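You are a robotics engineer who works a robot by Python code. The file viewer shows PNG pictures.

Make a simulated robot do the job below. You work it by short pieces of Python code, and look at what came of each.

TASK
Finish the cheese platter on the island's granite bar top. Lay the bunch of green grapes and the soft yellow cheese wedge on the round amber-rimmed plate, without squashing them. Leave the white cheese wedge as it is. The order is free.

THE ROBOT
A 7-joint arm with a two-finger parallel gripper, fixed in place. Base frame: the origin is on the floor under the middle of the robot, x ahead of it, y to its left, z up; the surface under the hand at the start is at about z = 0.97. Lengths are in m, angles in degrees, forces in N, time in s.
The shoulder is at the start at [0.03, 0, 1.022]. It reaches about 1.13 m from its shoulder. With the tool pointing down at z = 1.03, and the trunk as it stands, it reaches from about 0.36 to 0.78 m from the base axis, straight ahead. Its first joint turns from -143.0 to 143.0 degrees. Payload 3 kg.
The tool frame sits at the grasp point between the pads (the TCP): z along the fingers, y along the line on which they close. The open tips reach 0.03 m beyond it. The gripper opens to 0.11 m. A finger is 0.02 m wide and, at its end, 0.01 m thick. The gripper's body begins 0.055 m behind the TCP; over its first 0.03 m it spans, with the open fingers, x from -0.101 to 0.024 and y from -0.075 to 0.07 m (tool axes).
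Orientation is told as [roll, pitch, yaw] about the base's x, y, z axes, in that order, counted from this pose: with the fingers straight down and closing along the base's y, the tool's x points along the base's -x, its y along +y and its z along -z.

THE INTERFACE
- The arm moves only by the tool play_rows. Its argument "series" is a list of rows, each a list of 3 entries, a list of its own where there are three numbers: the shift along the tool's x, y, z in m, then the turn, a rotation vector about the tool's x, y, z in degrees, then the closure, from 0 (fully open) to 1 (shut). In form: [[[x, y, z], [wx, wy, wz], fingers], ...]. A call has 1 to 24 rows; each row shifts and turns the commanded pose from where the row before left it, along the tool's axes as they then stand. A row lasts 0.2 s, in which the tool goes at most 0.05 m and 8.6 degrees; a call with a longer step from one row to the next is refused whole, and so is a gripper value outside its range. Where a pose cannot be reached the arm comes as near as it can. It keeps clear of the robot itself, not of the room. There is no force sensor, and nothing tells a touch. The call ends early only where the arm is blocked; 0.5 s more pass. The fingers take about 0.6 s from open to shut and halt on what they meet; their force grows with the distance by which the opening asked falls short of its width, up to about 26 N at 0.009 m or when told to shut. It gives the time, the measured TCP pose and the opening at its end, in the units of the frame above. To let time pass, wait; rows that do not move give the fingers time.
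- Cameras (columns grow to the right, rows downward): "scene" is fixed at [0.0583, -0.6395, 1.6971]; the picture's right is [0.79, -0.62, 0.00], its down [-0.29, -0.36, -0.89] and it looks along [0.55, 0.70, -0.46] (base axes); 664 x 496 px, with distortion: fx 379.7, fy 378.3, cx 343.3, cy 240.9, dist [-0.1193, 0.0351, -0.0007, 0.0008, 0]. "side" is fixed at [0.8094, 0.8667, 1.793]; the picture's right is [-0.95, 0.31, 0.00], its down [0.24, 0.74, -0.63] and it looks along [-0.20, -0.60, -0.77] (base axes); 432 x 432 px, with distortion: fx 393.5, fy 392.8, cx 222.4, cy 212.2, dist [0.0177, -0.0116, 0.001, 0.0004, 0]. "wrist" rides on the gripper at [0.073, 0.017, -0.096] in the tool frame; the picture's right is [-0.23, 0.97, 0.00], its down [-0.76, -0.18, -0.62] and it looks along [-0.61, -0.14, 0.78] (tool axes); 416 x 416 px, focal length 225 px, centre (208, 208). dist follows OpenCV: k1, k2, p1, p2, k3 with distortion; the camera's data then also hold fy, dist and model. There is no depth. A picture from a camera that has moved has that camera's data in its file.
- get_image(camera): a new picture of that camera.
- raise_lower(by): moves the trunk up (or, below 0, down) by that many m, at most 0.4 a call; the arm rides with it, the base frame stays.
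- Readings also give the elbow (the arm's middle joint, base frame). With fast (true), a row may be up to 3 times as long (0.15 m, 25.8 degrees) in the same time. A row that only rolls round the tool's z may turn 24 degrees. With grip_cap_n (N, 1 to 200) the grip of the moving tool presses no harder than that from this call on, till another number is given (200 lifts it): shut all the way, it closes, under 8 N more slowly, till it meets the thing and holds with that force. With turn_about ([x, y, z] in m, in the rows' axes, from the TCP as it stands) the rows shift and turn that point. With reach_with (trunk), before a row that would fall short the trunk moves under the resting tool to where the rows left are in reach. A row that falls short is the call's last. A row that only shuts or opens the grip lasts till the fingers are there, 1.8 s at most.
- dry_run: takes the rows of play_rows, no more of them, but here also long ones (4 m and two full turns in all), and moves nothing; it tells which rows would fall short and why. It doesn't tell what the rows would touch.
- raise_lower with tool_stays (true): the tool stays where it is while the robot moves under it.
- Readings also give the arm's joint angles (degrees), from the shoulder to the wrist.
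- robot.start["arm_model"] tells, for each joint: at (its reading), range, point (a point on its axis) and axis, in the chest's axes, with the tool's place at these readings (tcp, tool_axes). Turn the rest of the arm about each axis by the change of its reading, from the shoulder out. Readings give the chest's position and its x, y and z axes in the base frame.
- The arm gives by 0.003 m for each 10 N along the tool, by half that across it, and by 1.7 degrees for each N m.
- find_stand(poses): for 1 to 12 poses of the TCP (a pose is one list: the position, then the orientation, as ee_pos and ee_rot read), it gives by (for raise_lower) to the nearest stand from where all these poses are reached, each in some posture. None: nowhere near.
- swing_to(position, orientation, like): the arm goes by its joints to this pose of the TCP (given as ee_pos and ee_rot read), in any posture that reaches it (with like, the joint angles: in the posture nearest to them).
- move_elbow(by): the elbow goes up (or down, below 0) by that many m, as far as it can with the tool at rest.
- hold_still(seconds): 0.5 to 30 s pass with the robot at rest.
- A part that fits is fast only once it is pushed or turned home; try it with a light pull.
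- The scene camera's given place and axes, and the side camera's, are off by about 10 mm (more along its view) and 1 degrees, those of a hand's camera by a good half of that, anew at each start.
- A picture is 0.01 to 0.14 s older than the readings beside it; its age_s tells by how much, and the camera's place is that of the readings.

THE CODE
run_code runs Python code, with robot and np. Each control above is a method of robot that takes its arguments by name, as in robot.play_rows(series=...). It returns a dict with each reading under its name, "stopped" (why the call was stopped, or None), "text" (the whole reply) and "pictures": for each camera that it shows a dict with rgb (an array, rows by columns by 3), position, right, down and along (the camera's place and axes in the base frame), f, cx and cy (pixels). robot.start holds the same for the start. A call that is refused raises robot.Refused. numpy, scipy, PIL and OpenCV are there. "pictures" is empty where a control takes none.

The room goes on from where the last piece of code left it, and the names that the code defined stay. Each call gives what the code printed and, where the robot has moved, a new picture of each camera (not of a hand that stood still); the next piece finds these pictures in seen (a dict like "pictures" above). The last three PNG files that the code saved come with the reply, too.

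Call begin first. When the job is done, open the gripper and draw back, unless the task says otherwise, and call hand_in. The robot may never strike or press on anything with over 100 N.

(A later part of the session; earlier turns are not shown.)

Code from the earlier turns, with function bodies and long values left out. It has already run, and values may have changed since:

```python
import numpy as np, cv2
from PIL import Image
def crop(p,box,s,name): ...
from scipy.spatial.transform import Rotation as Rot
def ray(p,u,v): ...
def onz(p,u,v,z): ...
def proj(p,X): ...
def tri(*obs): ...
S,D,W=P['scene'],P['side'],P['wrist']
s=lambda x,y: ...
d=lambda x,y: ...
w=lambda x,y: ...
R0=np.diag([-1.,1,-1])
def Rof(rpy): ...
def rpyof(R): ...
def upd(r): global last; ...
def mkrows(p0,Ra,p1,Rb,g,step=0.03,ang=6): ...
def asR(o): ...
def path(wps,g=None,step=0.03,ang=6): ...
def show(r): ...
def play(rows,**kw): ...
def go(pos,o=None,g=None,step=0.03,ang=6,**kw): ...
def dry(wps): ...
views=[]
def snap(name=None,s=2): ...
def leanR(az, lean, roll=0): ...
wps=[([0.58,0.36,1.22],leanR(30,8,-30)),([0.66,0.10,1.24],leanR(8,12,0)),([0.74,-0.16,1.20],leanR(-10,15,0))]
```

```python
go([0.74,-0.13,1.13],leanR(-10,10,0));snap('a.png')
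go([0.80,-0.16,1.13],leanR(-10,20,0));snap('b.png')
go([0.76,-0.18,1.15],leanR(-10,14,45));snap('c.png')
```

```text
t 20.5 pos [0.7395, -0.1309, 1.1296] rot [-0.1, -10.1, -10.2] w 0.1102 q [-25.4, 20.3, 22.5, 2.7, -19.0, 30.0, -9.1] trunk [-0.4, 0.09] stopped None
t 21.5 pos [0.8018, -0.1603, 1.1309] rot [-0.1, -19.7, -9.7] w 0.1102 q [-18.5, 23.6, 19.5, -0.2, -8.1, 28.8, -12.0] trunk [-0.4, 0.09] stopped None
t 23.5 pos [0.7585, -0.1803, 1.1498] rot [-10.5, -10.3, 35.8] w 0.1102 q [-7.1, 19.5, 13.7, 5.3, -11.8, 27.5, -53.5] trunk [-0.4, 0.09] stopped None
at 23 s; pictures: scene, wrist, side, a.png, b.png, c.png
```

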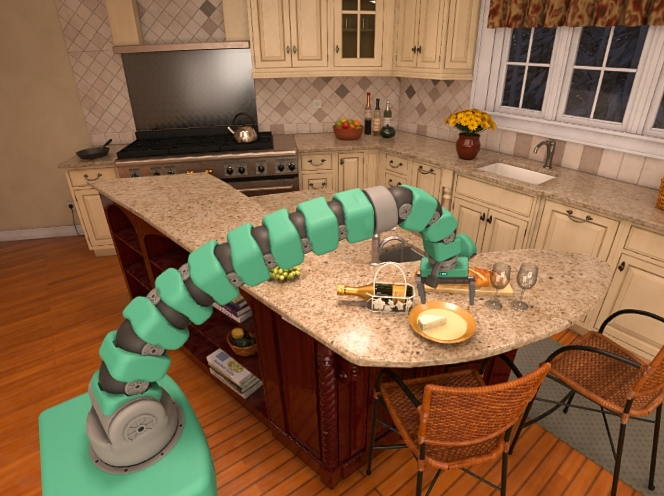

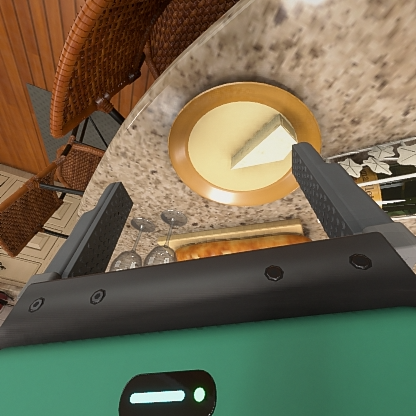

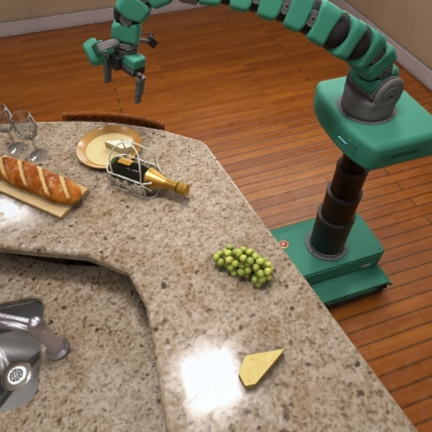

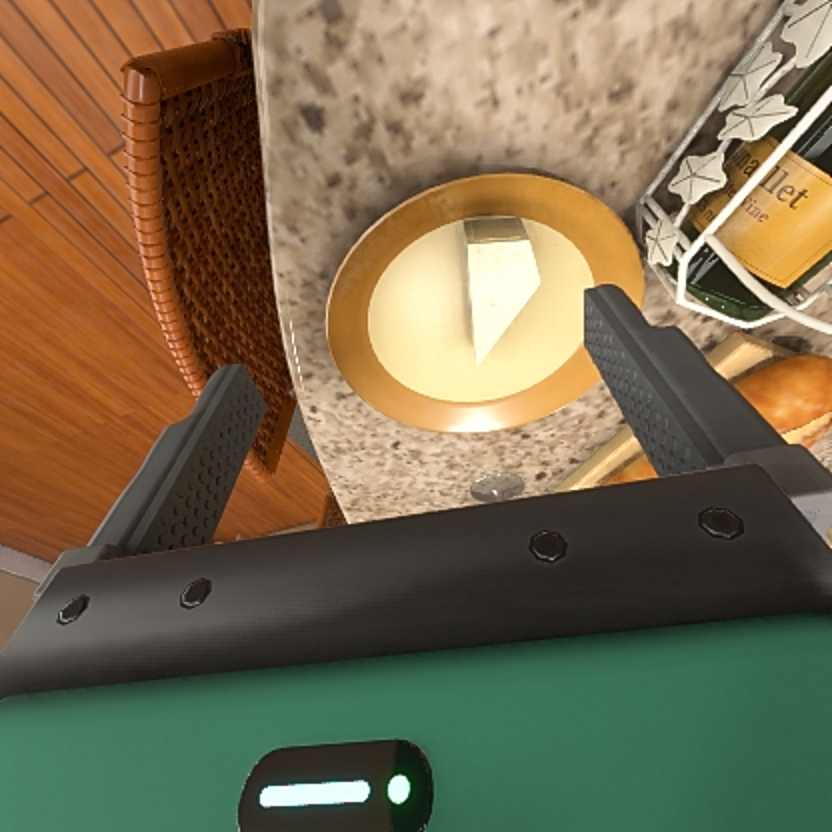

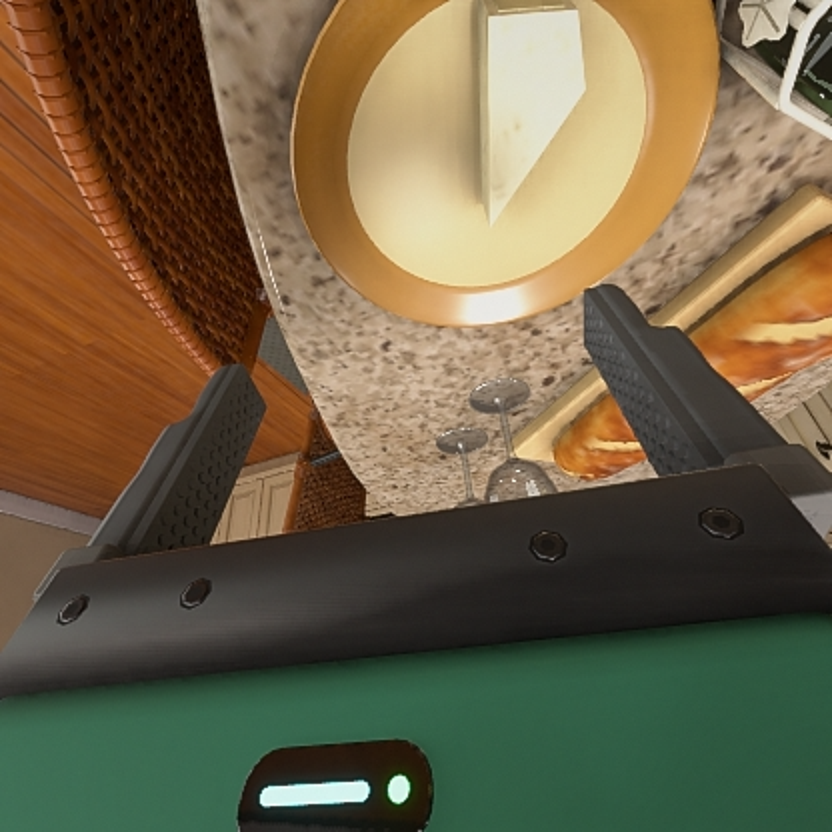

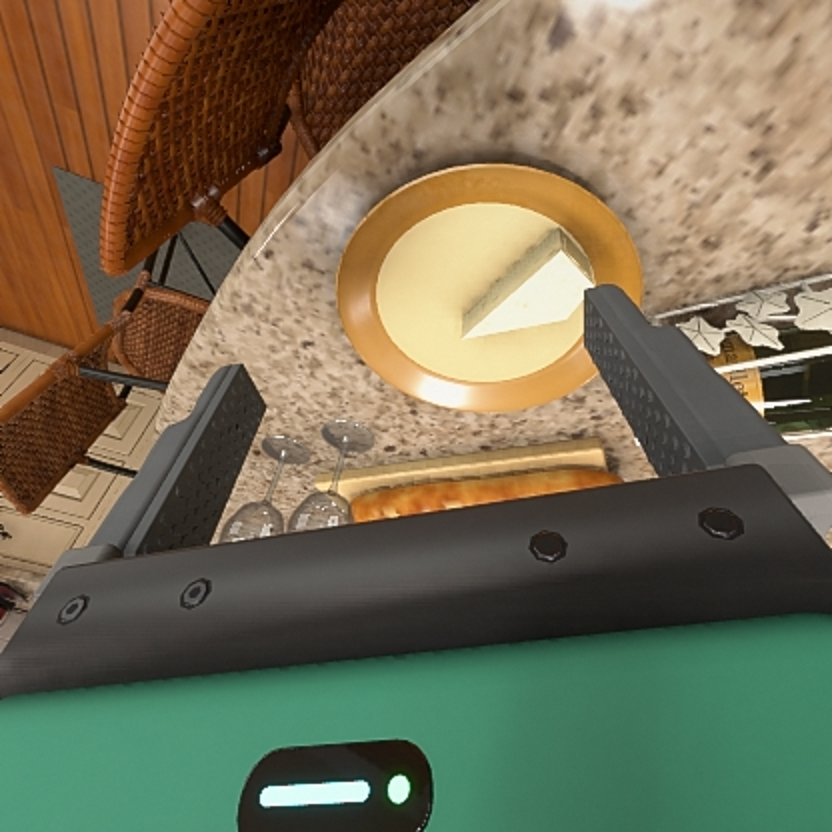

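```python
from scipy.optimize import least_squares
print(len(views))
gm=np.zeros((416,416),np.uint8)
cv2.fillPoly(gm,[np.array([(0,0),(415,0),(415,225),(385,218),(340,158),(305,138),(288,140),(288,175),(325,234),(110,268),(137,203),(122,178),(105,180),(20,275),(0,300)],np.int32)],255)
def ortho(p,z,box,res=0.001,mask=False):
    x0,x1,y0,y1=box
    xs=np.arange(x1,x0,-res);ys=np.arange(y1,y0,-res)  # up = +x, left = +y
    Y,X=np.meshgrid(ys,xs)
    Q=np.stack([X,Y,np.full_like(X,z)],-1).reshape(-1,3)-p['position']
    c=np.stack([Q@p['right'],Q@p['down'],Q@p['along']],1)
    xn,yn=c[:,0]/c[:,2],c[:,1]/c[:,2]
    if 'dist' in p:
        k=p['dist'];r2=xn**2+yn**2;f=1+k[0]*r2+k[1]*r2**2
        xn,yn=xn*f+2*k[2]*xn*yn+k[3]*(r2+2*xn*xn),yn*f+k[2]*(r2+2*yn*yn)+2*k[3]*xn*yn
    u=xn*p['f']+p['cx'];v=yn*p.get('fy',p['f'])+p['cy']
    u[c[:,2]<=0.01]=-10
    mu,mv=u.reshape(X.shape).astype(np.float32),v.reshape(X.shape).astype(np.float32)
    im=cv2.remap(np.asarray(p['rgb']).astype(np.uint8),mu,mv,cv2.INTER_CUBIC)
    if mask: return im,cv2.remap(gm,mu,mv,cv2.INTER_NEAREST),mu,mv,c[:,2].reshape(X.shape)
    return im
box=(0.4,1.1,-0.35,0.9)
sift=cv2.SIFT_create(contrastThreshold=0.015)
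F=[]
for p in views:
    im,m,mu,mv,dep=ortho(p,0.965,box,0.001,True)
    m=cv2.erode(m,np.ones((9,9),np.uint8)); m[dep>0.45]=0
    kp,de=sift.detectAndCompute(cv2.cvtColor(im,cv2.COLOR_RGB2GRAY),m)
    pts=np.array([k.pt for k in kp],np.float32)
    uv=np.stack([cv2.remap(mu,pts[None,:,0],pts[None,:,1],cv2.INTER_LINEAR)[0],cv2.remap(mv,pts[None,:,0],pts[None,:,1],cv2.INTER_LINEAR)[0]],1)
    F.append((pts,uv,de))
bf=cv2.BFMatcher();M=[]
for i in range(len(views)):
  for j in range(i+1,len(views)):
    ms=[a for a,b in bf.knnMatch(F[i][2],F[j][2],k=2) if a.distance<0.75*b.distance and np.linalg.norm(F[i][0][a.queryIdx]-F[j][0][a.trainIdx])<35]
    if len(ms)<12: continue
    a=np.array([m.queryIdx for m in ms]);b=np.array([m.trainIdx for m in ms])
    H,inl=cv2.findHomography(F[i][0][a],F[j][0][b],cv2.RANSAC,1.5);inl=inl[:,0]>0
    if inl.sum()<12: continue
    M.append((i,j,F[i][1][a[inl]],F[j][1][b[inl]]));print(i,j,inl.sum(),(F[i][0][a[inl]]-F[j][0][b[inl]]).mean(0).round(1),end=' | ')
```

```text
13
0 1 695 [-0.7  0.9] | 0 2 416 [-2.1  2.1] | 0 3 244 [-0.8  3.8] | 0 4 173 [0.8 8.1] | 0 5 93 [1.9 5.4] | 0 6 239 [-0.2  2.8] | 0 7 576 [-1.6 -0.7] | 0 8 171 [-1.7 -1. ] | 1 2 509 [-1.3  2.1] | 1 3 399 [1.4 4.2] | 1 4 111 [3.1 8. ] | 1 5 109 [4.1 4.9] | 1 6 144 [1.8 3.5] | 1 7 561 [-0.9 -1. ] | 1 8 442 [-2.3 -1.3] | 2 3 402 [1.5 1.5] | 2 4 244 [2.6 6.4] | 2 5 169 [3.5 3.8] | 2 6 312 [2.  0.9] | 2 7 550 [ 0.6 -2.7] | 2 8 380 [ 0.1 -4.6] | 3 4 648 [2.7 4.4] | 3 5 607 [2.6 2.1] | 3 6 651 [ 1.2 -1. ] | 3 7 447 [-1.  -3.4] | 3 8 140 [-2.9 -5. ] | 4 5 808 [-0.8 -2.4] | 4 6 836 [-1.5 -5.7] | 4 7 236 [-1.7 -7.9] | 5 6 702 [-0.7 -3.5] | 5 7 172 [-2.9 -5.3] | 6 7 245 [-1.5 -2.5] | 6 8 18 [-3.7 -4.8] | 7 8 245 [-0.7 -1. ] | 8 9 45 [ 1.5 -0.4] | 8 10 142 [ 0.5 -0.6] | 8 12 201 [0.9 2.1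] | 9 10 269 [-1.4 -0.6] | 9 11 277 [-1.9  6.3] | 9 12 289 [-2.8  2.9] | 10 11 327 [-1.2  7.6] | 10 12 433 [-1.2  3.6] | 11 12 395 [-1.1 -3.8] |
at 23 s; pictures: none, as the robot has not moved
```

```python
def camR(p): return np.stack([p['right'],p['down'],p['along']],1)
def corr(p,he,e=None):
    Rc=camR(p);q=dict(p)
    pos=p['position']+Rc@he[:3];Rn=Rc@Rot.from_rotvec(he[3:6]).as_matrix()
    if e is not None:
        E=Rot.from_rotvec(e[3:]).as_matrix();Rn=E@Rn;pos=p['tcp']+E@(pos-p['tcp'])+e[:3]
    q['position']=pos;q['right'],q['down'],q['along']=Rn.T
    if len(he)>6:q['f']=p['f']*(1+he[6])
    return q
def plane(p,uv,z):
    r=np.c_[(uv[:,0]-p['cx'])/p['f'],(uv[:,1]-p['cy'])/p['f'],np.ones(len(uv))]@camR(p).T
    return p['position']+r*((z-p['position'][2])/r[:,2])[:,None]
rng=np.random.default_rng(0)
Ms=[]
for i,j,a,b in M:
    k=rng.permutation(len(a))[:60];Ms.append((i,j,a[k].astype(float),b[k].astype(float)))
N=len(views)
def res(x,c0):
    he=x[:7];z=x[7];E=x[8:].reshape(N,6)
    C=[corr(dict(views[i],cx=c0,cy=c0),he,E[i]) for i in range(N)]
    out=[((plane(C[i],a,z)-plane(C[j],b,z))[:,:2]/(0.0006*(C[i]['position'][2]+C[j]['position'][2]-2*z)/0.5)).ravel() for i,j,a,b in Ms]
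    out+=[he[:3]/0.005,he[3:6]/0.01,[he[6]/0.003],(E[:,:3]/0.0005).ravel(),(E[:,3:]/0.002).ravel()]
    return np.concatenate(out)
x0=np.zeros(8+6*N);x0[7]=0.965
for c0 in (207.5,):
    sol=least_squares(res,x0,args=(c0,),x_scale=0.001)
    cov=np.linalg.inv(sol.jac.T@sol.jac)
    print(c0,sol.cost,np.sqrt(np.mean(sol.fun**2)),sol.x[:8],np.sqrt(np.diag(cov))[:8])
print(sol.x[8:].reshape(N,6))
HE=sol.x[:7];ZT=sol.x[7]
CV=[corr(dict(views[i],cx=207.5,cy=207.5),HE,sol.x[8:].reshape(N,6)[i]) for i in range(N)]
def cal(p): return corr(dict(p,cx=207.5,cy=207.5),HE)
```

```text
207.5 533.7405554239031 0.45611997528606574 [ 0.0026  0.0007 -0.0058 -0.0097 -0.0052  0.0027  0.0004  0.9725] [0.0003 0.0008 0.0008 0.0007 0.0008 0.0007 0.0006 0.0012]
[[-0.0012 -0.0003 -0.0003  0.      0.0003 -0.0001]
 [ 0.0001 -0.0006  0.0008  0.0007 -0.0012 -0.0004]
 [ 0.0008  0.0007 -0.001   0.0004  0.0019  0.0001]
 [-0.0013 -0.0001  0.0005 -0.0021 -0.0018  0.0007]
 [-0.0004 -0.0001 -0.0007 -0.0022  0.0014 -0.0005]
 [ 0.0006 -0.0002  0.001  -0.0001  0.0007  0.0008]
 [ 0.0005 -0.0004  0.0006  0.0006 -0.0011 -0.0019]
 [ 0.0004  0.0004 -0.0013  0.     -0.001  -0.0005]
 [ 0.0004  0.0004  0.0005  0.0018 -0.0017  0.0005]
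 [ 0.     -0.0007  0.0004 -0.0005 -0.0016 -0.0017]
 [ 0.0006  0.0003  0.0003 -0.0002 -0.0022  0.0011]
 [-0.0004 -0.0005 -0.0014  0.0008  0.005  -0.0004]
 [-0.0002  0.0009  0.0006 -0.0011 -0.0004  0.0014]]
at 23 s; pictures: none, as the robot has not moved
```

```python
p=cal(views[2])
tips=np.array([[sx*0.01,sy*0.055,0.03] for sy in(-1,1) for sx in(1,-1)])
print('tips cal',proj(p,tips@p['R'].T+p['tcp'])*2+0.5)
print('tips raw',proj(views[2],tips@p['R'].T+p['tcp'])*2+0.5)
v=lambda i,x,y:(CV[i],x/2-.25,y/2-.25)
print('Y tip top',tri(v(3,518,360),v(4,445,195),v(5,543,299),v(6,414,257)))
print('Y tip bot',tri(v(3,511,336),v(4,439,157),v(5,543,264),v(6,401,226)))
print('Y c1 top',tri(v(3,431,427),v(4,337,305),v(5,384,304),v(6,411,376)))
print('Y c1 bot',tri(v(3,428,402),v(4,336,270),v(5,395,271)))
print('Y c2 top',tri(v(3,442,459),v(4,363,344),v(5,368,344),v(6,456,387)))
print('Y c3 top',tri(v(3,472,465),v(4,404,350),v(5,387,367),v(6,490,373)))
print('Y c4 top',tri(v(3,490,453),v(4,424,335),v(5,416,368),v(6,496,349)))
print('W tip',tri(v(9,501,260),v(10,478,366),v(11,491,226),v(12,463,338)))
print('W a',tri(v(9,499,132),v(10,468,244),v(11,487,14),v(12,560,250)))
print('W b',tri(v(9,556,128),v(10,530,240),v(11,578,9)))
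print('W c',tri(v(9,564,172),v(10,541,284),v(11,586,88)))
a=ortho(CV[2],0.99,(0.5,0.7,0.3,0.52),0.0003);b=ortho(CV[7],0.99,(0.5,0.7,0.3,0.52),0.0003)
Image.fromarray(np.hstack([a,b])).save('a.png')
a=ortho(CV[9],0.98,(0.68,1.0,-0.28,0.04),0.0005);b=ortho(CV[12],0.98,(0.68,1.0,-0.28,0.04),0.0005)
Image.fromarray(np.hstack([a,b])).save('b.png')
```

```text
tips cal [[250.6137 358.4198]
 [275.1426 403.2651]
 [578.5219 288.5477]
 [579.0626 343.9426]]
tips raw [[250.8123 363.266 ]
 [275.8954 409.7961]
 [592.4996 291.9425]
 [591.7899 349.4193]]
Y tip top (array([0.5949, 0.625 , 0.9997]), [0.0003, 0.0004, 0.0007, 0.0008])
Y tip bot (array([0.5959, 0.6267, 0.9725]), [0.0005, 0.0001, 0.0006, 0.0002])
Y c1 top (array([0.6761, 0.6142, 0.9981]), [0.0011, 0.0001, 0.0005, 0.001])
Y c1 bot (array([0.675 , 0.6134, 0.9736]), [0.0005, 0.0008, 0.0003])
Y c2 top (array([0.6997, 0.6416, 0.9993]), [0.0006, 0.0003, 0.0005, 0.0004])
Y c3 top (array([0.6967, 0.6669, 0.9982]), [0.0008, 0.0013, 0.001, 0.0012])
Y c4 top (array([0.6782, 0.6707, 0.9972]), [0.0006, 0.0004, 0.0009, 0.0007])
W tip (array([ 0.8523, -0.1296,  1.0038]), [0.0006, 0.0004, 0.0003, 0.0007])
W a (array([ 0.7714, -0.1099,  1.0028]), [0.0006, 0.0007, 0.0006, 0.0003])
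W b (array([ 0.7824, -0.0804,  1.003 ]), [0.0001, 0.0002, 0.0001])
W c (array([ 0.8059, -0.0807,  1.0085]), [0.0002, 0.0002, 0.0003])
at 23 s; pictures: a.png, b.png
```

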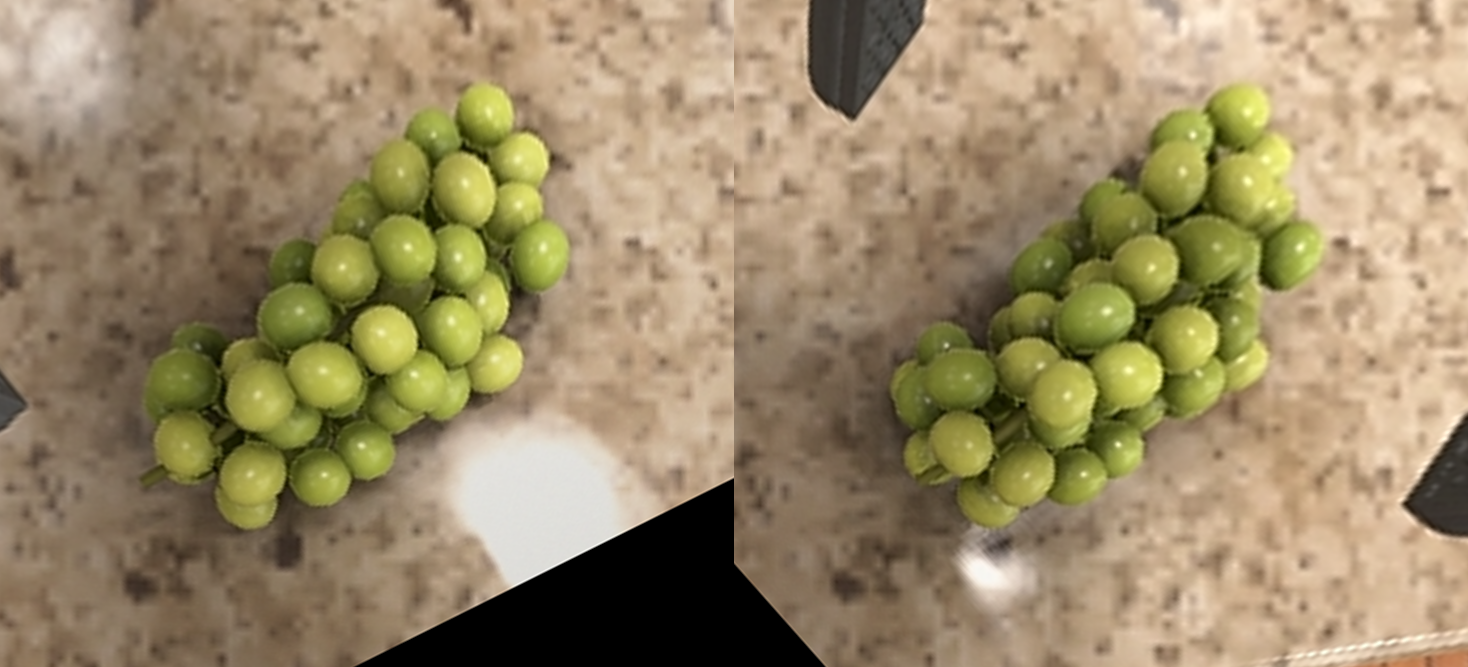

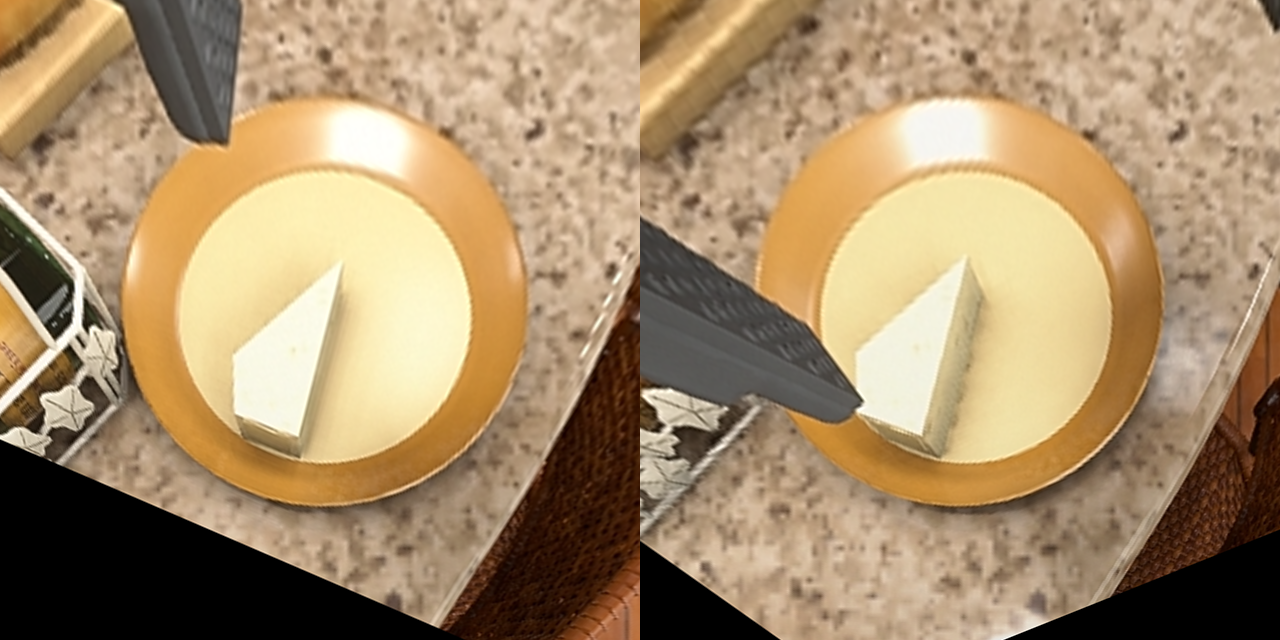

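```python
from scipy.ndimage import map_coordinates
def edgefit(idx,c,R,z,sign,skip=None):
    obs=[]
    for i in idx:
        p=CV[i];im=np.asarray(p['rgb']).astype(float)
        feat=(im[...,0]-im[...,2])/(im[...,0]+1) if sign>0 else im[...,1]/(im[...,0]+1)
        for a in np.radians(np.arange(0,360,5)):
            rr=np.linspace(R-0.008,R+0.008,65)
            X=np.c_[c[0]+rr*np.cos(a),c[1]+rr*np.sin(a),np.full(65,z)]
            uv=proj(p,X)
            if uv.min()<2 or uv.max()>413 or gm[uv[:,1].astype(int),uv[:,0].astype(int)].min()==0: continue
            f=map_coordinates(feat,[uv[:,1],uv[:,0]],order=1)
            g=-np.gradient(cv2.GaussianBlur(f[None],(9,1),2)[0]);k=np.argmax(g)
            if f[:15].mean()-f[-15:].mean()>0.08: obs.append((i,uv[k]))
    def r(x): return [np.linalg.norm(plane(CV[i],u[None],x[3])[0,:2]-x[:2])-x[2] for i,u in obs]
    s=least_squares(r,[c[0],c[1],R,z],loss='soft_l1',f_scale=0.0005,x_scale=0.001)
    print(len(obs),s.x,np.median(np.abs(s.fun)));return s.x
o=edgefit([8,9,10,11,12],(0.845,-0.122),0.1,0.985,1);o=edgefit([8,9,10,11,12],o[:2],o[2],o[3],1)
n=edgefit([8,9,10,11,12],(0.842,-0.122),0.073,0.98,-1);n=edgefit([8,9,10,11,12],n[:2],n[2],n[3],-1)
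for nm,obs in {
 'top1':(v(2,428,228),v(3,131,150),v(7,377,308),v(1,426,369)),
 'top2':(v(2,469,234),v(3,182,161),v(7,391,275),v(1,454,374)),
 'top3':(v(2,386,230),v(3,83,149),v(7,375,341),v(1,397,372)),
 'top4':(v(2,428,267),v(3,148,197),v(7,414,314)),
 'stemend':(v(2,524,226),v(3,259,159),v(7,408,210),v(1,493,365)),
 'tip':(v(2,287,318),v(7,440,415),v(1,322,413)),
 'sideR':(v(2,279,234),v(7,375,396),v(1,320,361)),
 'sideR2':(v(2,326,183),v(7,347,352),v(1,355,330),v(3,28,81)),
 'sideR3':(v(2,462,164),v(7,351,249),v(1,450,323),v(3,182,78)),
 'sideR4':(v(2,426,167),v(7,349,277),v(1,425,323),v(3,144,76)),
 'sideL':(v(2,505,263),v(7,439,237),v(1,479,385),v(3,246,202)),
 'sideL2':(v(2,416,293),v(7,451,311),v(3,175,225)),
 }.items(): print(nm,tri(*obs))
```

```text
258 [ 0.8439 -0.1216  0.0992  0.9889] 0.0008422889170030118
259 [ 0.8438 -0.1215  0.0992  0.989 ] 0.0007915237846344986
288 [ 0.8429 -0.1222  0.0735  0.9779] 0.00017108779185935619
289 [ 0.843  -0.1222  0.0735  0.9778] 0.00018229965188716613
top1 (array([0.5783, 0.417 , 1.026 ]), [0.0003, 0.0004, 0.0002, 0.0005])
top2 (array([0.573 , 0.4335, 1.0264]), [0.0001, 0.0002, 0.0, 0.0002])
top3 (array([0.5878, 0.4022, 1.0254]), [0.0006, 0.0001, 0.0007, 0.0001])
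top4 (array([0.5937, 0.4251, 1.0247]), [0.0002, 0.0004, 0.0004])
stemend (array([0.5625, 0.4565, 1.0144]), [0.0005, 0.0004, 0.0003, 0.0006])
tip (array([0.6598, 0.3752, 0.9999]), [0.0002, 0.0001, 0.0002])
sideR (array([0.6196, 0.3594, 0.9989]), [0.0003, 0.0007, 0.0004])
sideR2 (array([0.5891, 0.3719, 0.9965]), [0.0, 0.0005, 0.0004, 0.0003])
sideR3 (array([0.5553, 0.4222, 1.0012]), [0.0005, 0.0005, 0.0002, 0.0001])
sideR4 (array([0.5635, 0.4092, 0.9982]), [0.0004, 0.0003, 0.0002, 0.0002])
sideL (array([0.5801, 0.4573, 1.015 ]), [0.0009, 0.0004, 0.0006, 0.0006])
sideL2 (array([0.616 , 0.4308, 0.9994]), [0.0005, 0.0005, 0.0003])
at 23 s; pictures: none, as the robot has not moved
```

```python
def calfixed(p,extra):
    q=dict(p)
    for it in range(3):
        A=[];B=[]
        im,_,mu,mv,dep=ortho(q,ZT,box,0.001,True)
        g=cv2.cvtColor(im,cv2.COLOR_RGB2GRAY).astype(np.float32);g=g-cv2.GaussianBlur(g,(0,0),8)
        for i in (0,2,3,4,8,9,10,12):
            w_,m,_,_,dp=ortho(CV[i],ZT,box,0.001,True);m[dp>0.42]=0
            h=cv2.cvtColor(w_,cv2.COLOR_RGB2GRAY).astype(np.float32);h=cv2.GaussianBlur(h,(0,0),1.5)-cv2.GaussianBlur(h,(0,0),8)
            S_=35 if it==0 else 6
            for r in range(70,g.shape[0]-70,30):
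                for c in range(70,g.shape[1]-70,30):
                    if m[r-25:r+26,c-25:c+26].min()==0: continue
                    t=cv2.matchTemplate(g[r-25-S_:r+26+S_,c-25-S_:c+26+S_],h[r-25:r+26,c-25:c+26],cv2.TM_CCOEFF_NORMED)
                    _,mx,_,l=cv2.minMaxLoc(t)
                    if mx>0.6:
                        A.append([box[1]-r*0.001,box[3]-c*0.001,ZT]);B.append([mu[r+l[1]-S_,c+l[0]-S_],mv[r+l[1]-S_,c+l[0]-S_]])
        A=np.array(A);B=np.array(B)
        f=lambda x:np.r_[(proj(corr(p,x),A)-B).ravel(),x[:3]/0.015*.5,x[3:]/0.02*.5]
        s_=least_squares(f,np.zeros(6),loss='cauchy',f_scale=2 if it==0 else 0.5,x_scale=0.01);q=corr(p,s_.x)
        print(len(A),s_.x,np.median(np.abs(s_.fun)))
    return s_.x
XS=calfixed(S,None);XD=calfixed(D,None)
Sc,Dc=corr(S,XS),corr(D,XD)
s=lambda x,y:(Sc,230+x/4-.375,200+y/4-.375)
d=lambda x,y:(Dc,x/3-.33,90+y/3-.33)
print('cheese tip',tri(s(83,200),d(850,778)))
print('whitetip',tri(s(866,470),d(314,154)))
print('handle',tri(s(640,250),d(378,152)))
print('glass foot',tri(s(1055,420),d(115,195)), tri(s(1160,422),d(48,175)))
print('glass top',tri(s(1087,262),d(62,80)))
crop(S,(330,250,490,350),8,'a.png');crop(D,(70,115,200,215),9,'b.png');crop(views[8],(110,40,280,230),5,'c.png')
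```

```text
282 [-0.0005 -0.018   0.0076  0.0026  0.0066  0.0051] 0.2917106977766366
277 [ 0.0034 -0.0093  0.0077  0.0099  0.0029  0.0032] 0.08000389042820902
278 [ 0.0039 -0.009   0.0078  0.0101  0.0025  0.0033] 0.02756671228621599
321 [0.0013 0.004  0.0058 0.0055 0.0042 0.0044] 0.19247218520666243
281 [0.0042 0.0016 0.0058 0.003  0.0016 0.0072] 0.07693545223179399
280 [0.0032 0.0021 0.0055 0.0036 0.0026 0.0067] 0.02812753791238265
cheese tip (array([0.5966, 0.6256, 0.9944]), [0.0009, 0.0009])
whitetip (array([ 0.8514, -0.1311,  1.001 ]), [0.0005, 0.0005])
handle (array([0.7901, 0.0506, 1.1306]), [0.0031, 0.0031])
glass foot (array([ 1.0537, -0.1688,  0.972 ]), [0.0, 0.0]) (array([ 1.1192, -0.2257,  0.9703]), [0.0007, 0.0007])
glass top (array([ 1.0516, -0.1652,  1.118 ]), [0.0024, 0.0024])
at 23 s; pictures: a.png, b.png, c.png
```

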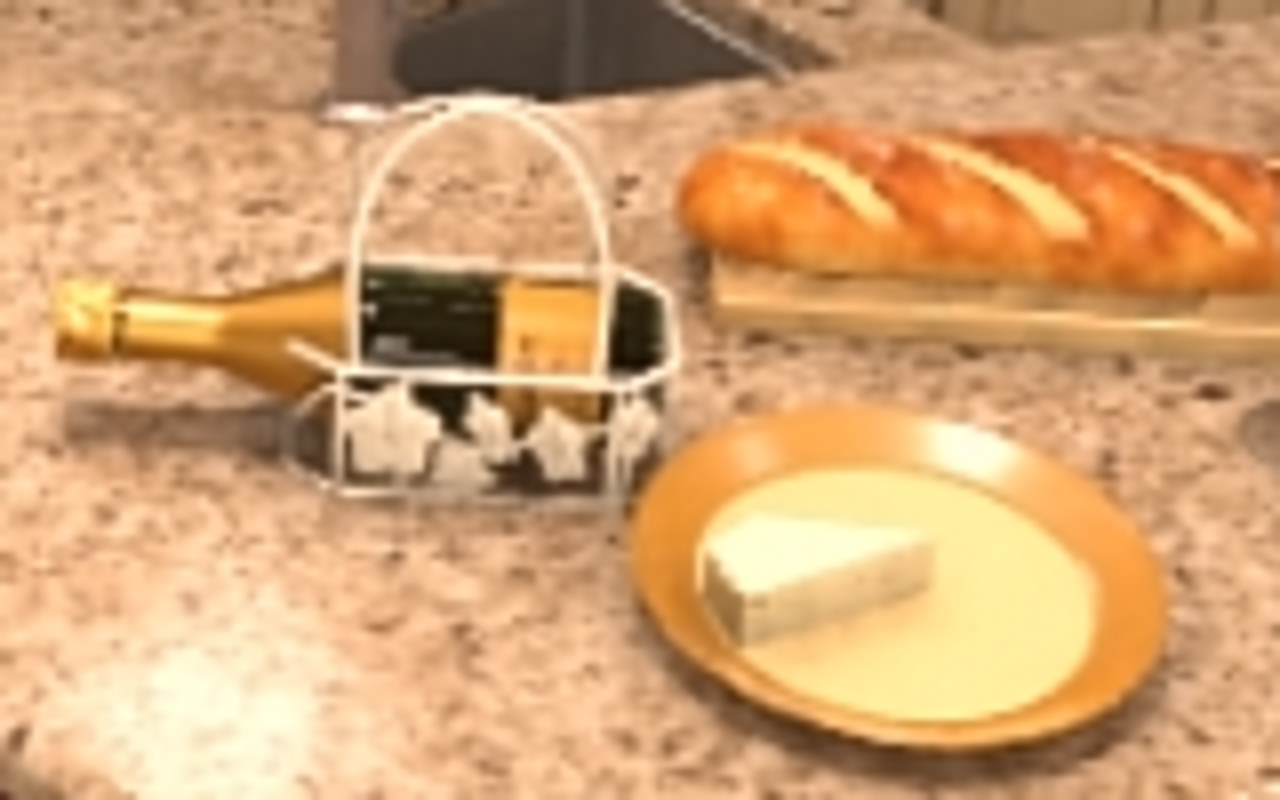

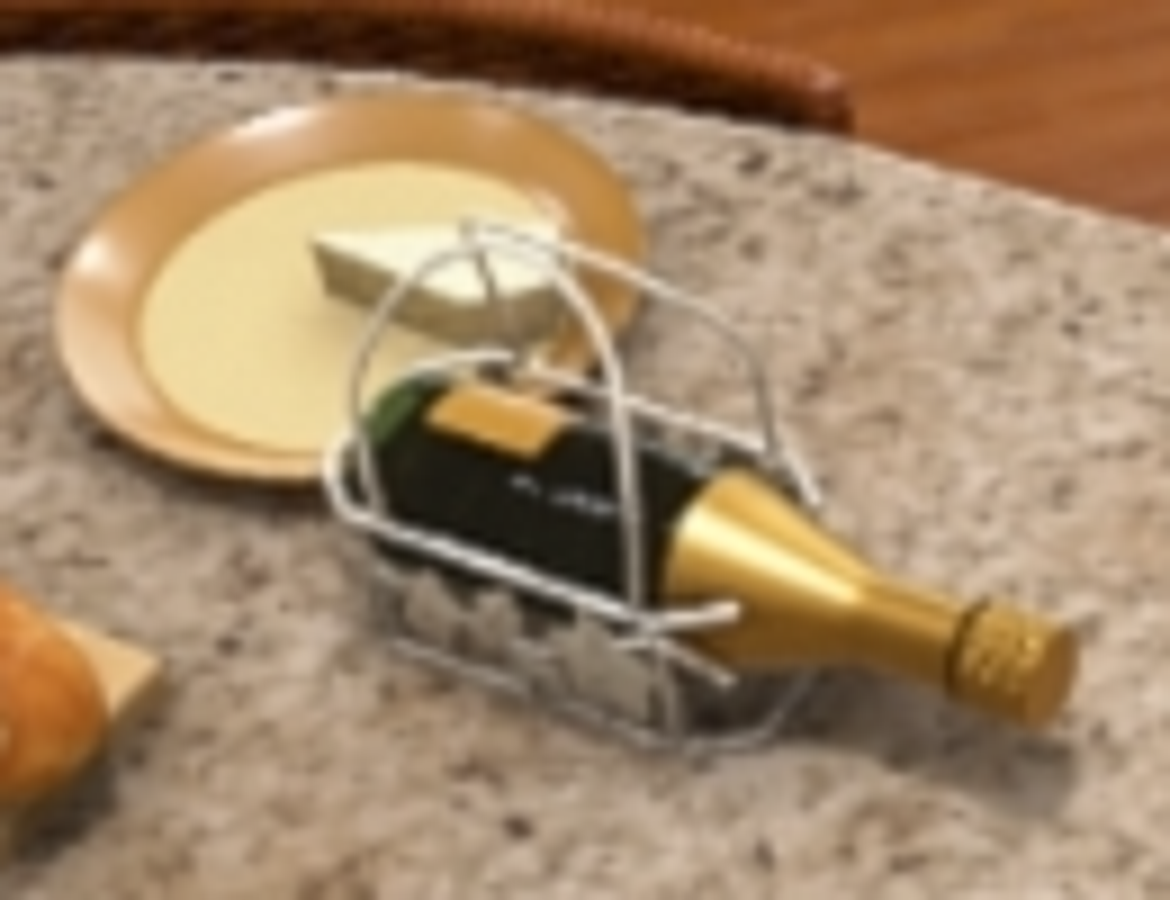

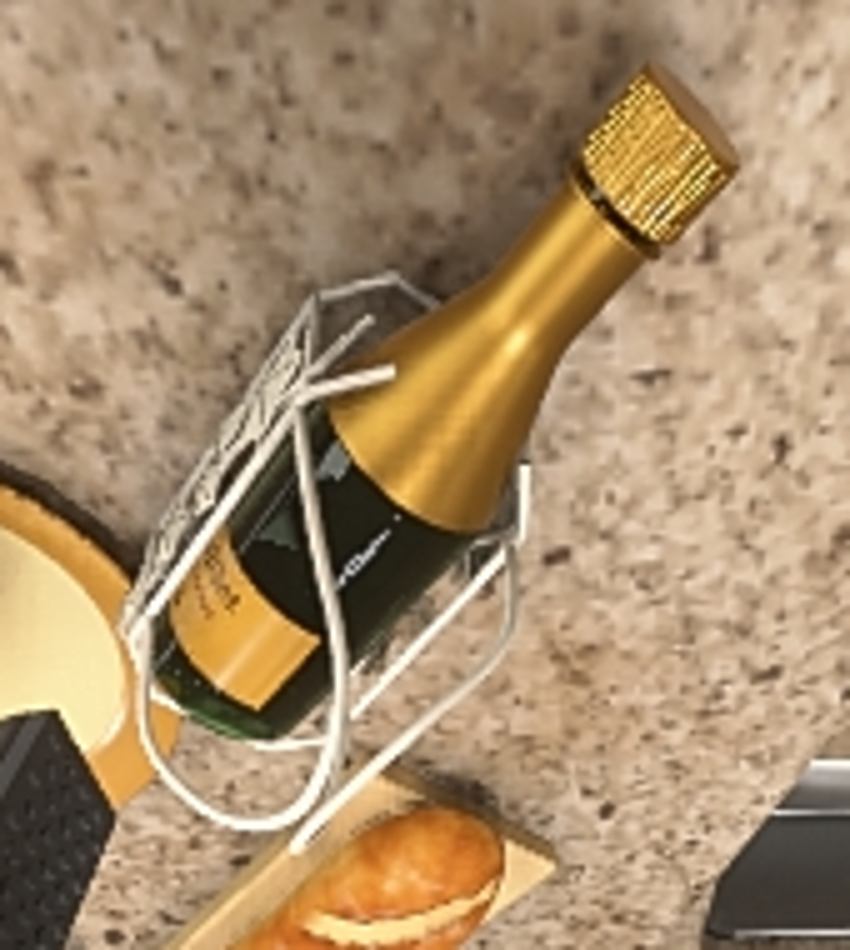

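```python
s8=lambda x,y:(Sc,330+x/8-.44,250+y/8-.44)
d9=lambda x,y:(Dc,70+x/9-.44,115+y/9-.44)
w5=lambda x,y:(CV[8],110+x/5-.4,40+y/5-.4)
print('rim near neck, plate side',tri(s8(352,372),d9(772,452),w5(298,402)))
print('rim near base, plate side',tri(s8(600,380),d9(512,360),w5(148,620)))
print('rim base corner1',tri(v(9,688,183),v(10,680,300),v(11,783,107)))
print('rim base corner2',tri(v(9,742,211),v(10,748,325)))
print('rim base corner0',tri(v(9,692,140),v(10,686,258),v(11,800,37)))
print('handle foot',tri(v(9,716,119),v(10,708,236)))
print('near handle top',tri(s8(480,105),w5(310,805)))
print('chair',tri(v(10,135,75),d(490,108)))
crop(seen['scene'],(380,170,500,320),7,'a.png');crop(seen['side'],(70,0,180,120),8,'b.png')
crop(S,(210,110,330,260),7,'c.png')
```

```text
rim near neck, plate side (array([0.7292, 0.0533, 1.0301]), [0.0005, 0.0014, 0.0009])
rim near base, plate side (array([ 0.7975, -0.0115,  1.0319]), [0.001, 0.0018, 0.0009])
rim base corner1 (array([ 0.8298, -0.0196,  1.0293]), [0.0007, 0.0006, 0.001])
rim base corner2 (array([0.8612, 0.0126, 1.03  ]), [0.0005, 0.0005])
rim base corner0 (array([ 0.8123, -0.0146,  1.0203]), [0.0017, 0.0004, 0.0015])
handle foot (array([ 0.8016, -0.0065,  1.0243]), [0.0004, 0.0004])
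near handle top (array([0.7859, 0.0502, 1.1286]), [0.0001, 0.0001])
chair (array([ 0.654 , -0.24  ,  0.9291]), [0.001, 0.001])
at 23 s; pictures: a.png, b.png, c.png
```

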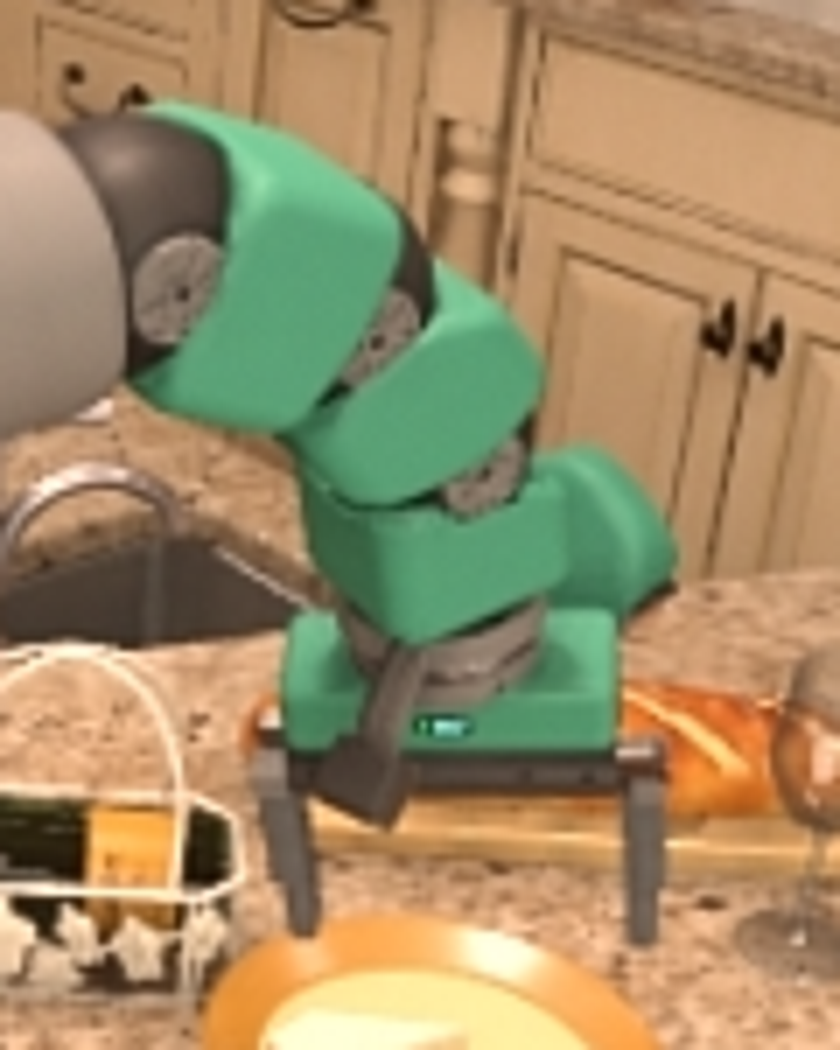

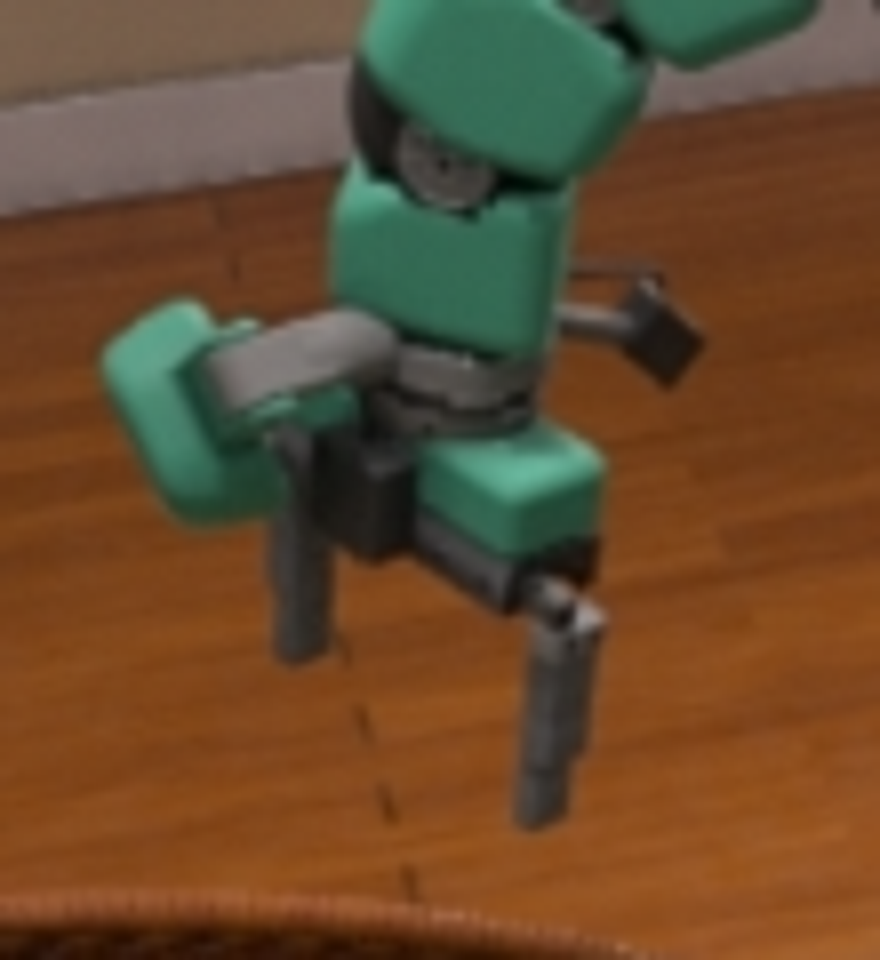

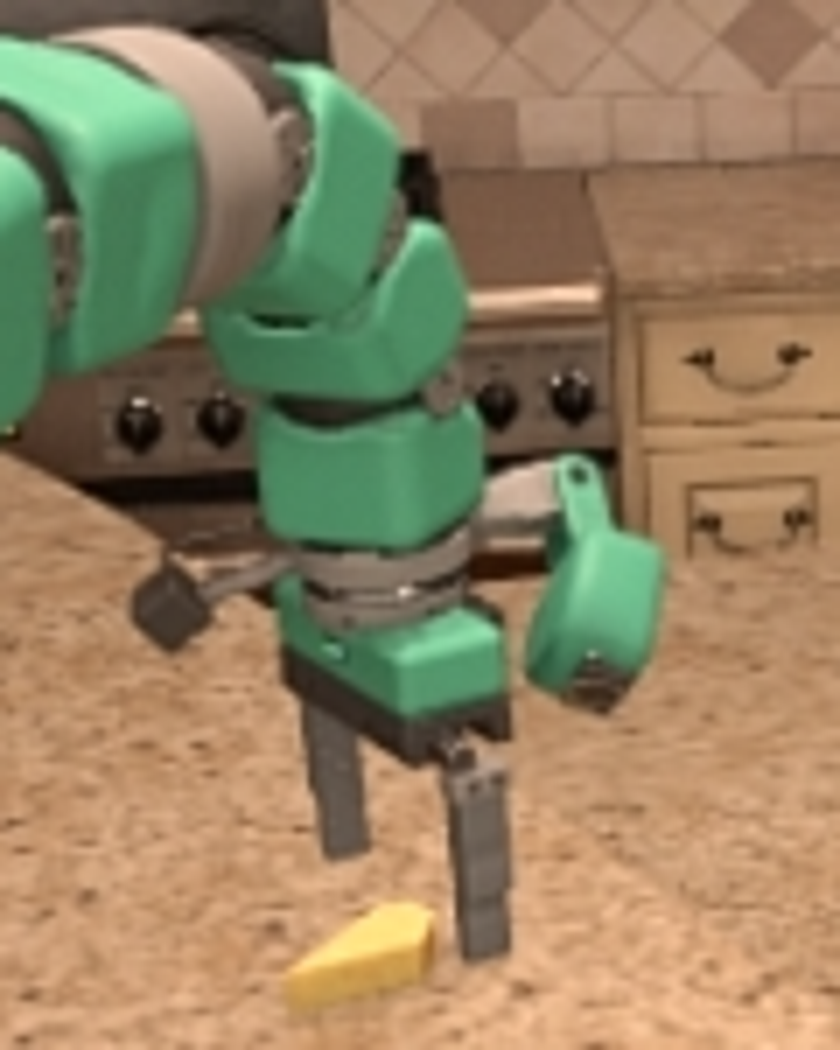

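```python
def dens(P,n=20):
    P=np.array(P,float);return np.vstack([np.linspace(P[i],P[i+1],n) for i in range(len(P)-1)])
sc=[(352,372),(352,300),(358,225),(385,165),(430,120),(480,105),(530,115),(575,160),(603,225),(607,300),(600,380)]
wc=[(298,402),(310,500),(335,620),(342,720),(330,780),(300,818),(250,825),(190,800),(150,750),(142,690),(148,620)]
sd=[(772,452),(765,390),(745,340),(690,298),(600,255),(520,232),(475,228),(480,260),(495,310),(512,360)]
WC=np.array([w5(*a)[1:] for a in dens(wc)]);SD=np.array([d9(*a)[1:] for a in dens(sd)])
H1=[]
for a in sc:
    o_,r_=ray(*s8(*a));T=np.linspace(1.05,1.3,500);X=o_+T[:,None]*r_
    e1=np.min(np.linalg.norm(proj(CV[8],X)[:,None]-WC[None],axis=2),1);e2=np.min(np.linalg.norm(proj(Dc,X)[:,None]-SD[None],axis=2),1)
    k=np.argmin(e1**2+e2**2);H1.append(X[k]);print(X[k],e1[k].round(1),e2[k].round(1))
H1=np.array(H1)
# grapes hull
def gmask(p):
    im=np.asarray(p['rgb']).astype(float);m=((im[...,1]>0.93*im[...,0])&(im[...,2]<0.72*im[...,1])).astype(np.uint8)
    m=cv2.morphologyEx(m,cv2.MORPH_CLOSE,np.ones((5,5),np.uint8));return m
gx,gy,gz=np.meshgrid(np.arange(0.52,0.69,0.002),np.arange(0.33,0.50,0.002),np.arange(ZT+0.001,1.04,0.002),indexing='ij')
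G=np.stack([gx,gy,gz],-1).reshape(-1,3)
for p in [CV[1],CV[2],CV[3],CV[7],Dc,Sc]:
    m=gmask(p) if p is not Sc else cv2.dilate(((p['rgb'][...,1]>0.85*p['rgb'][...,0])&(p['rgb'][...,2]<0.6*p['rgb'][...,1])).astype(np.uint8),np.ones((3,3),np.uint8))
    uv=np.round(proj(p,G)).astype(int);ins=(uv.min(1)>=0)&(uv[:,0]<m.shape[1])&(uv[:,1]<m.shape[0])
    keep=np.ones(len(G),bool);keep[ins]=m[uv[ins,1],uv[ins,0]]>0;G=G[keep];print(len(G))
gc=G.mean(0);w_,V=np.linalg.eigh(np.cov(G[:,:2].T));ax=V[:,1]*np.sign(V[0,1]);gh=np.degrees(np.arctan2(ax[1],ax[0]));print(gc,gh)
lat=np.array([-ax[1],ax[0]]);GL=np.c_[(G[:,:2]-gc[:2])@ax,(G[:,:2]-gc[:2])@lat,G[:,2]-ZT]
for a in np.arange(-0.08,0.08,0.01):
    k=(GL[:,0]>=a)&(GL[:,0]<a+0.01)
    if k.any():print(round(a,2),GL[k,1].min().round(3),GL[k,1].max().round(3),GL[k,2].min().round(3),GL[k,2].max().round(3))
```

```text
[0.7289 0.0536 1.03  ] 0.4 0.7
[0.7307 0.0571 1.0603] 0.2 0.5
[0.736  0.0612 1.0897] 0.5 0.2
[0.7506 0.0633 1.1094] 0.6 0.3
[0.7695 0.0598 1.1236] 0.5 0.7
[0.7856 0.0499 1.1287] 0.3 0.2
[0.7985 0.0362 1.1259] 2.0 0.4
[0.805  0.0179 1.1124] 0.9 2.0
[ 0.803  -0.0002  1.0933] 0.7 1.1
[ 0.7996 -0.0083  1.0654] 0.4 0.3
[ 0.7966 -0.0111  1.0317] 0.1 1.0
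71973
61173
58362
52500
48044
45896
[0.5996 0.4103 1.0001] -45.15027472219847
-0.08 0.008 0.011 0.029 0.031
-0.07 -0.018 0.027 0.001 0.055
-0.06 -0.02 0.034 0.001 0.061
-0.05 -0.03 0.035 0.001 0.067
-0.04 -0.031 0.037 0.001 0.067
-0.03 -0.034 0.027 0.001 0.067
-0.02 -0.031 0.026 0.001 0.067
-0.01 -0.035 0.033 0.001 0.067
-0.0 -0.037 0.034 0.001 0.067
0.01 -0.041 0.034 0.001 0.067
0.02 -0.041 0.033 0.001 0.067
0.03 -0.032 0.033 0.001 0.061
0.04 -0.029 0.03 0.001 0.059
0.05 -0.029 0.031 0.001 0.053
0.06 -0.021 0.03 0.001 0.043
0.07 -0.003 0.026 0.003 0.033
at 23 s; pictures: none, as the robot has not moved
```

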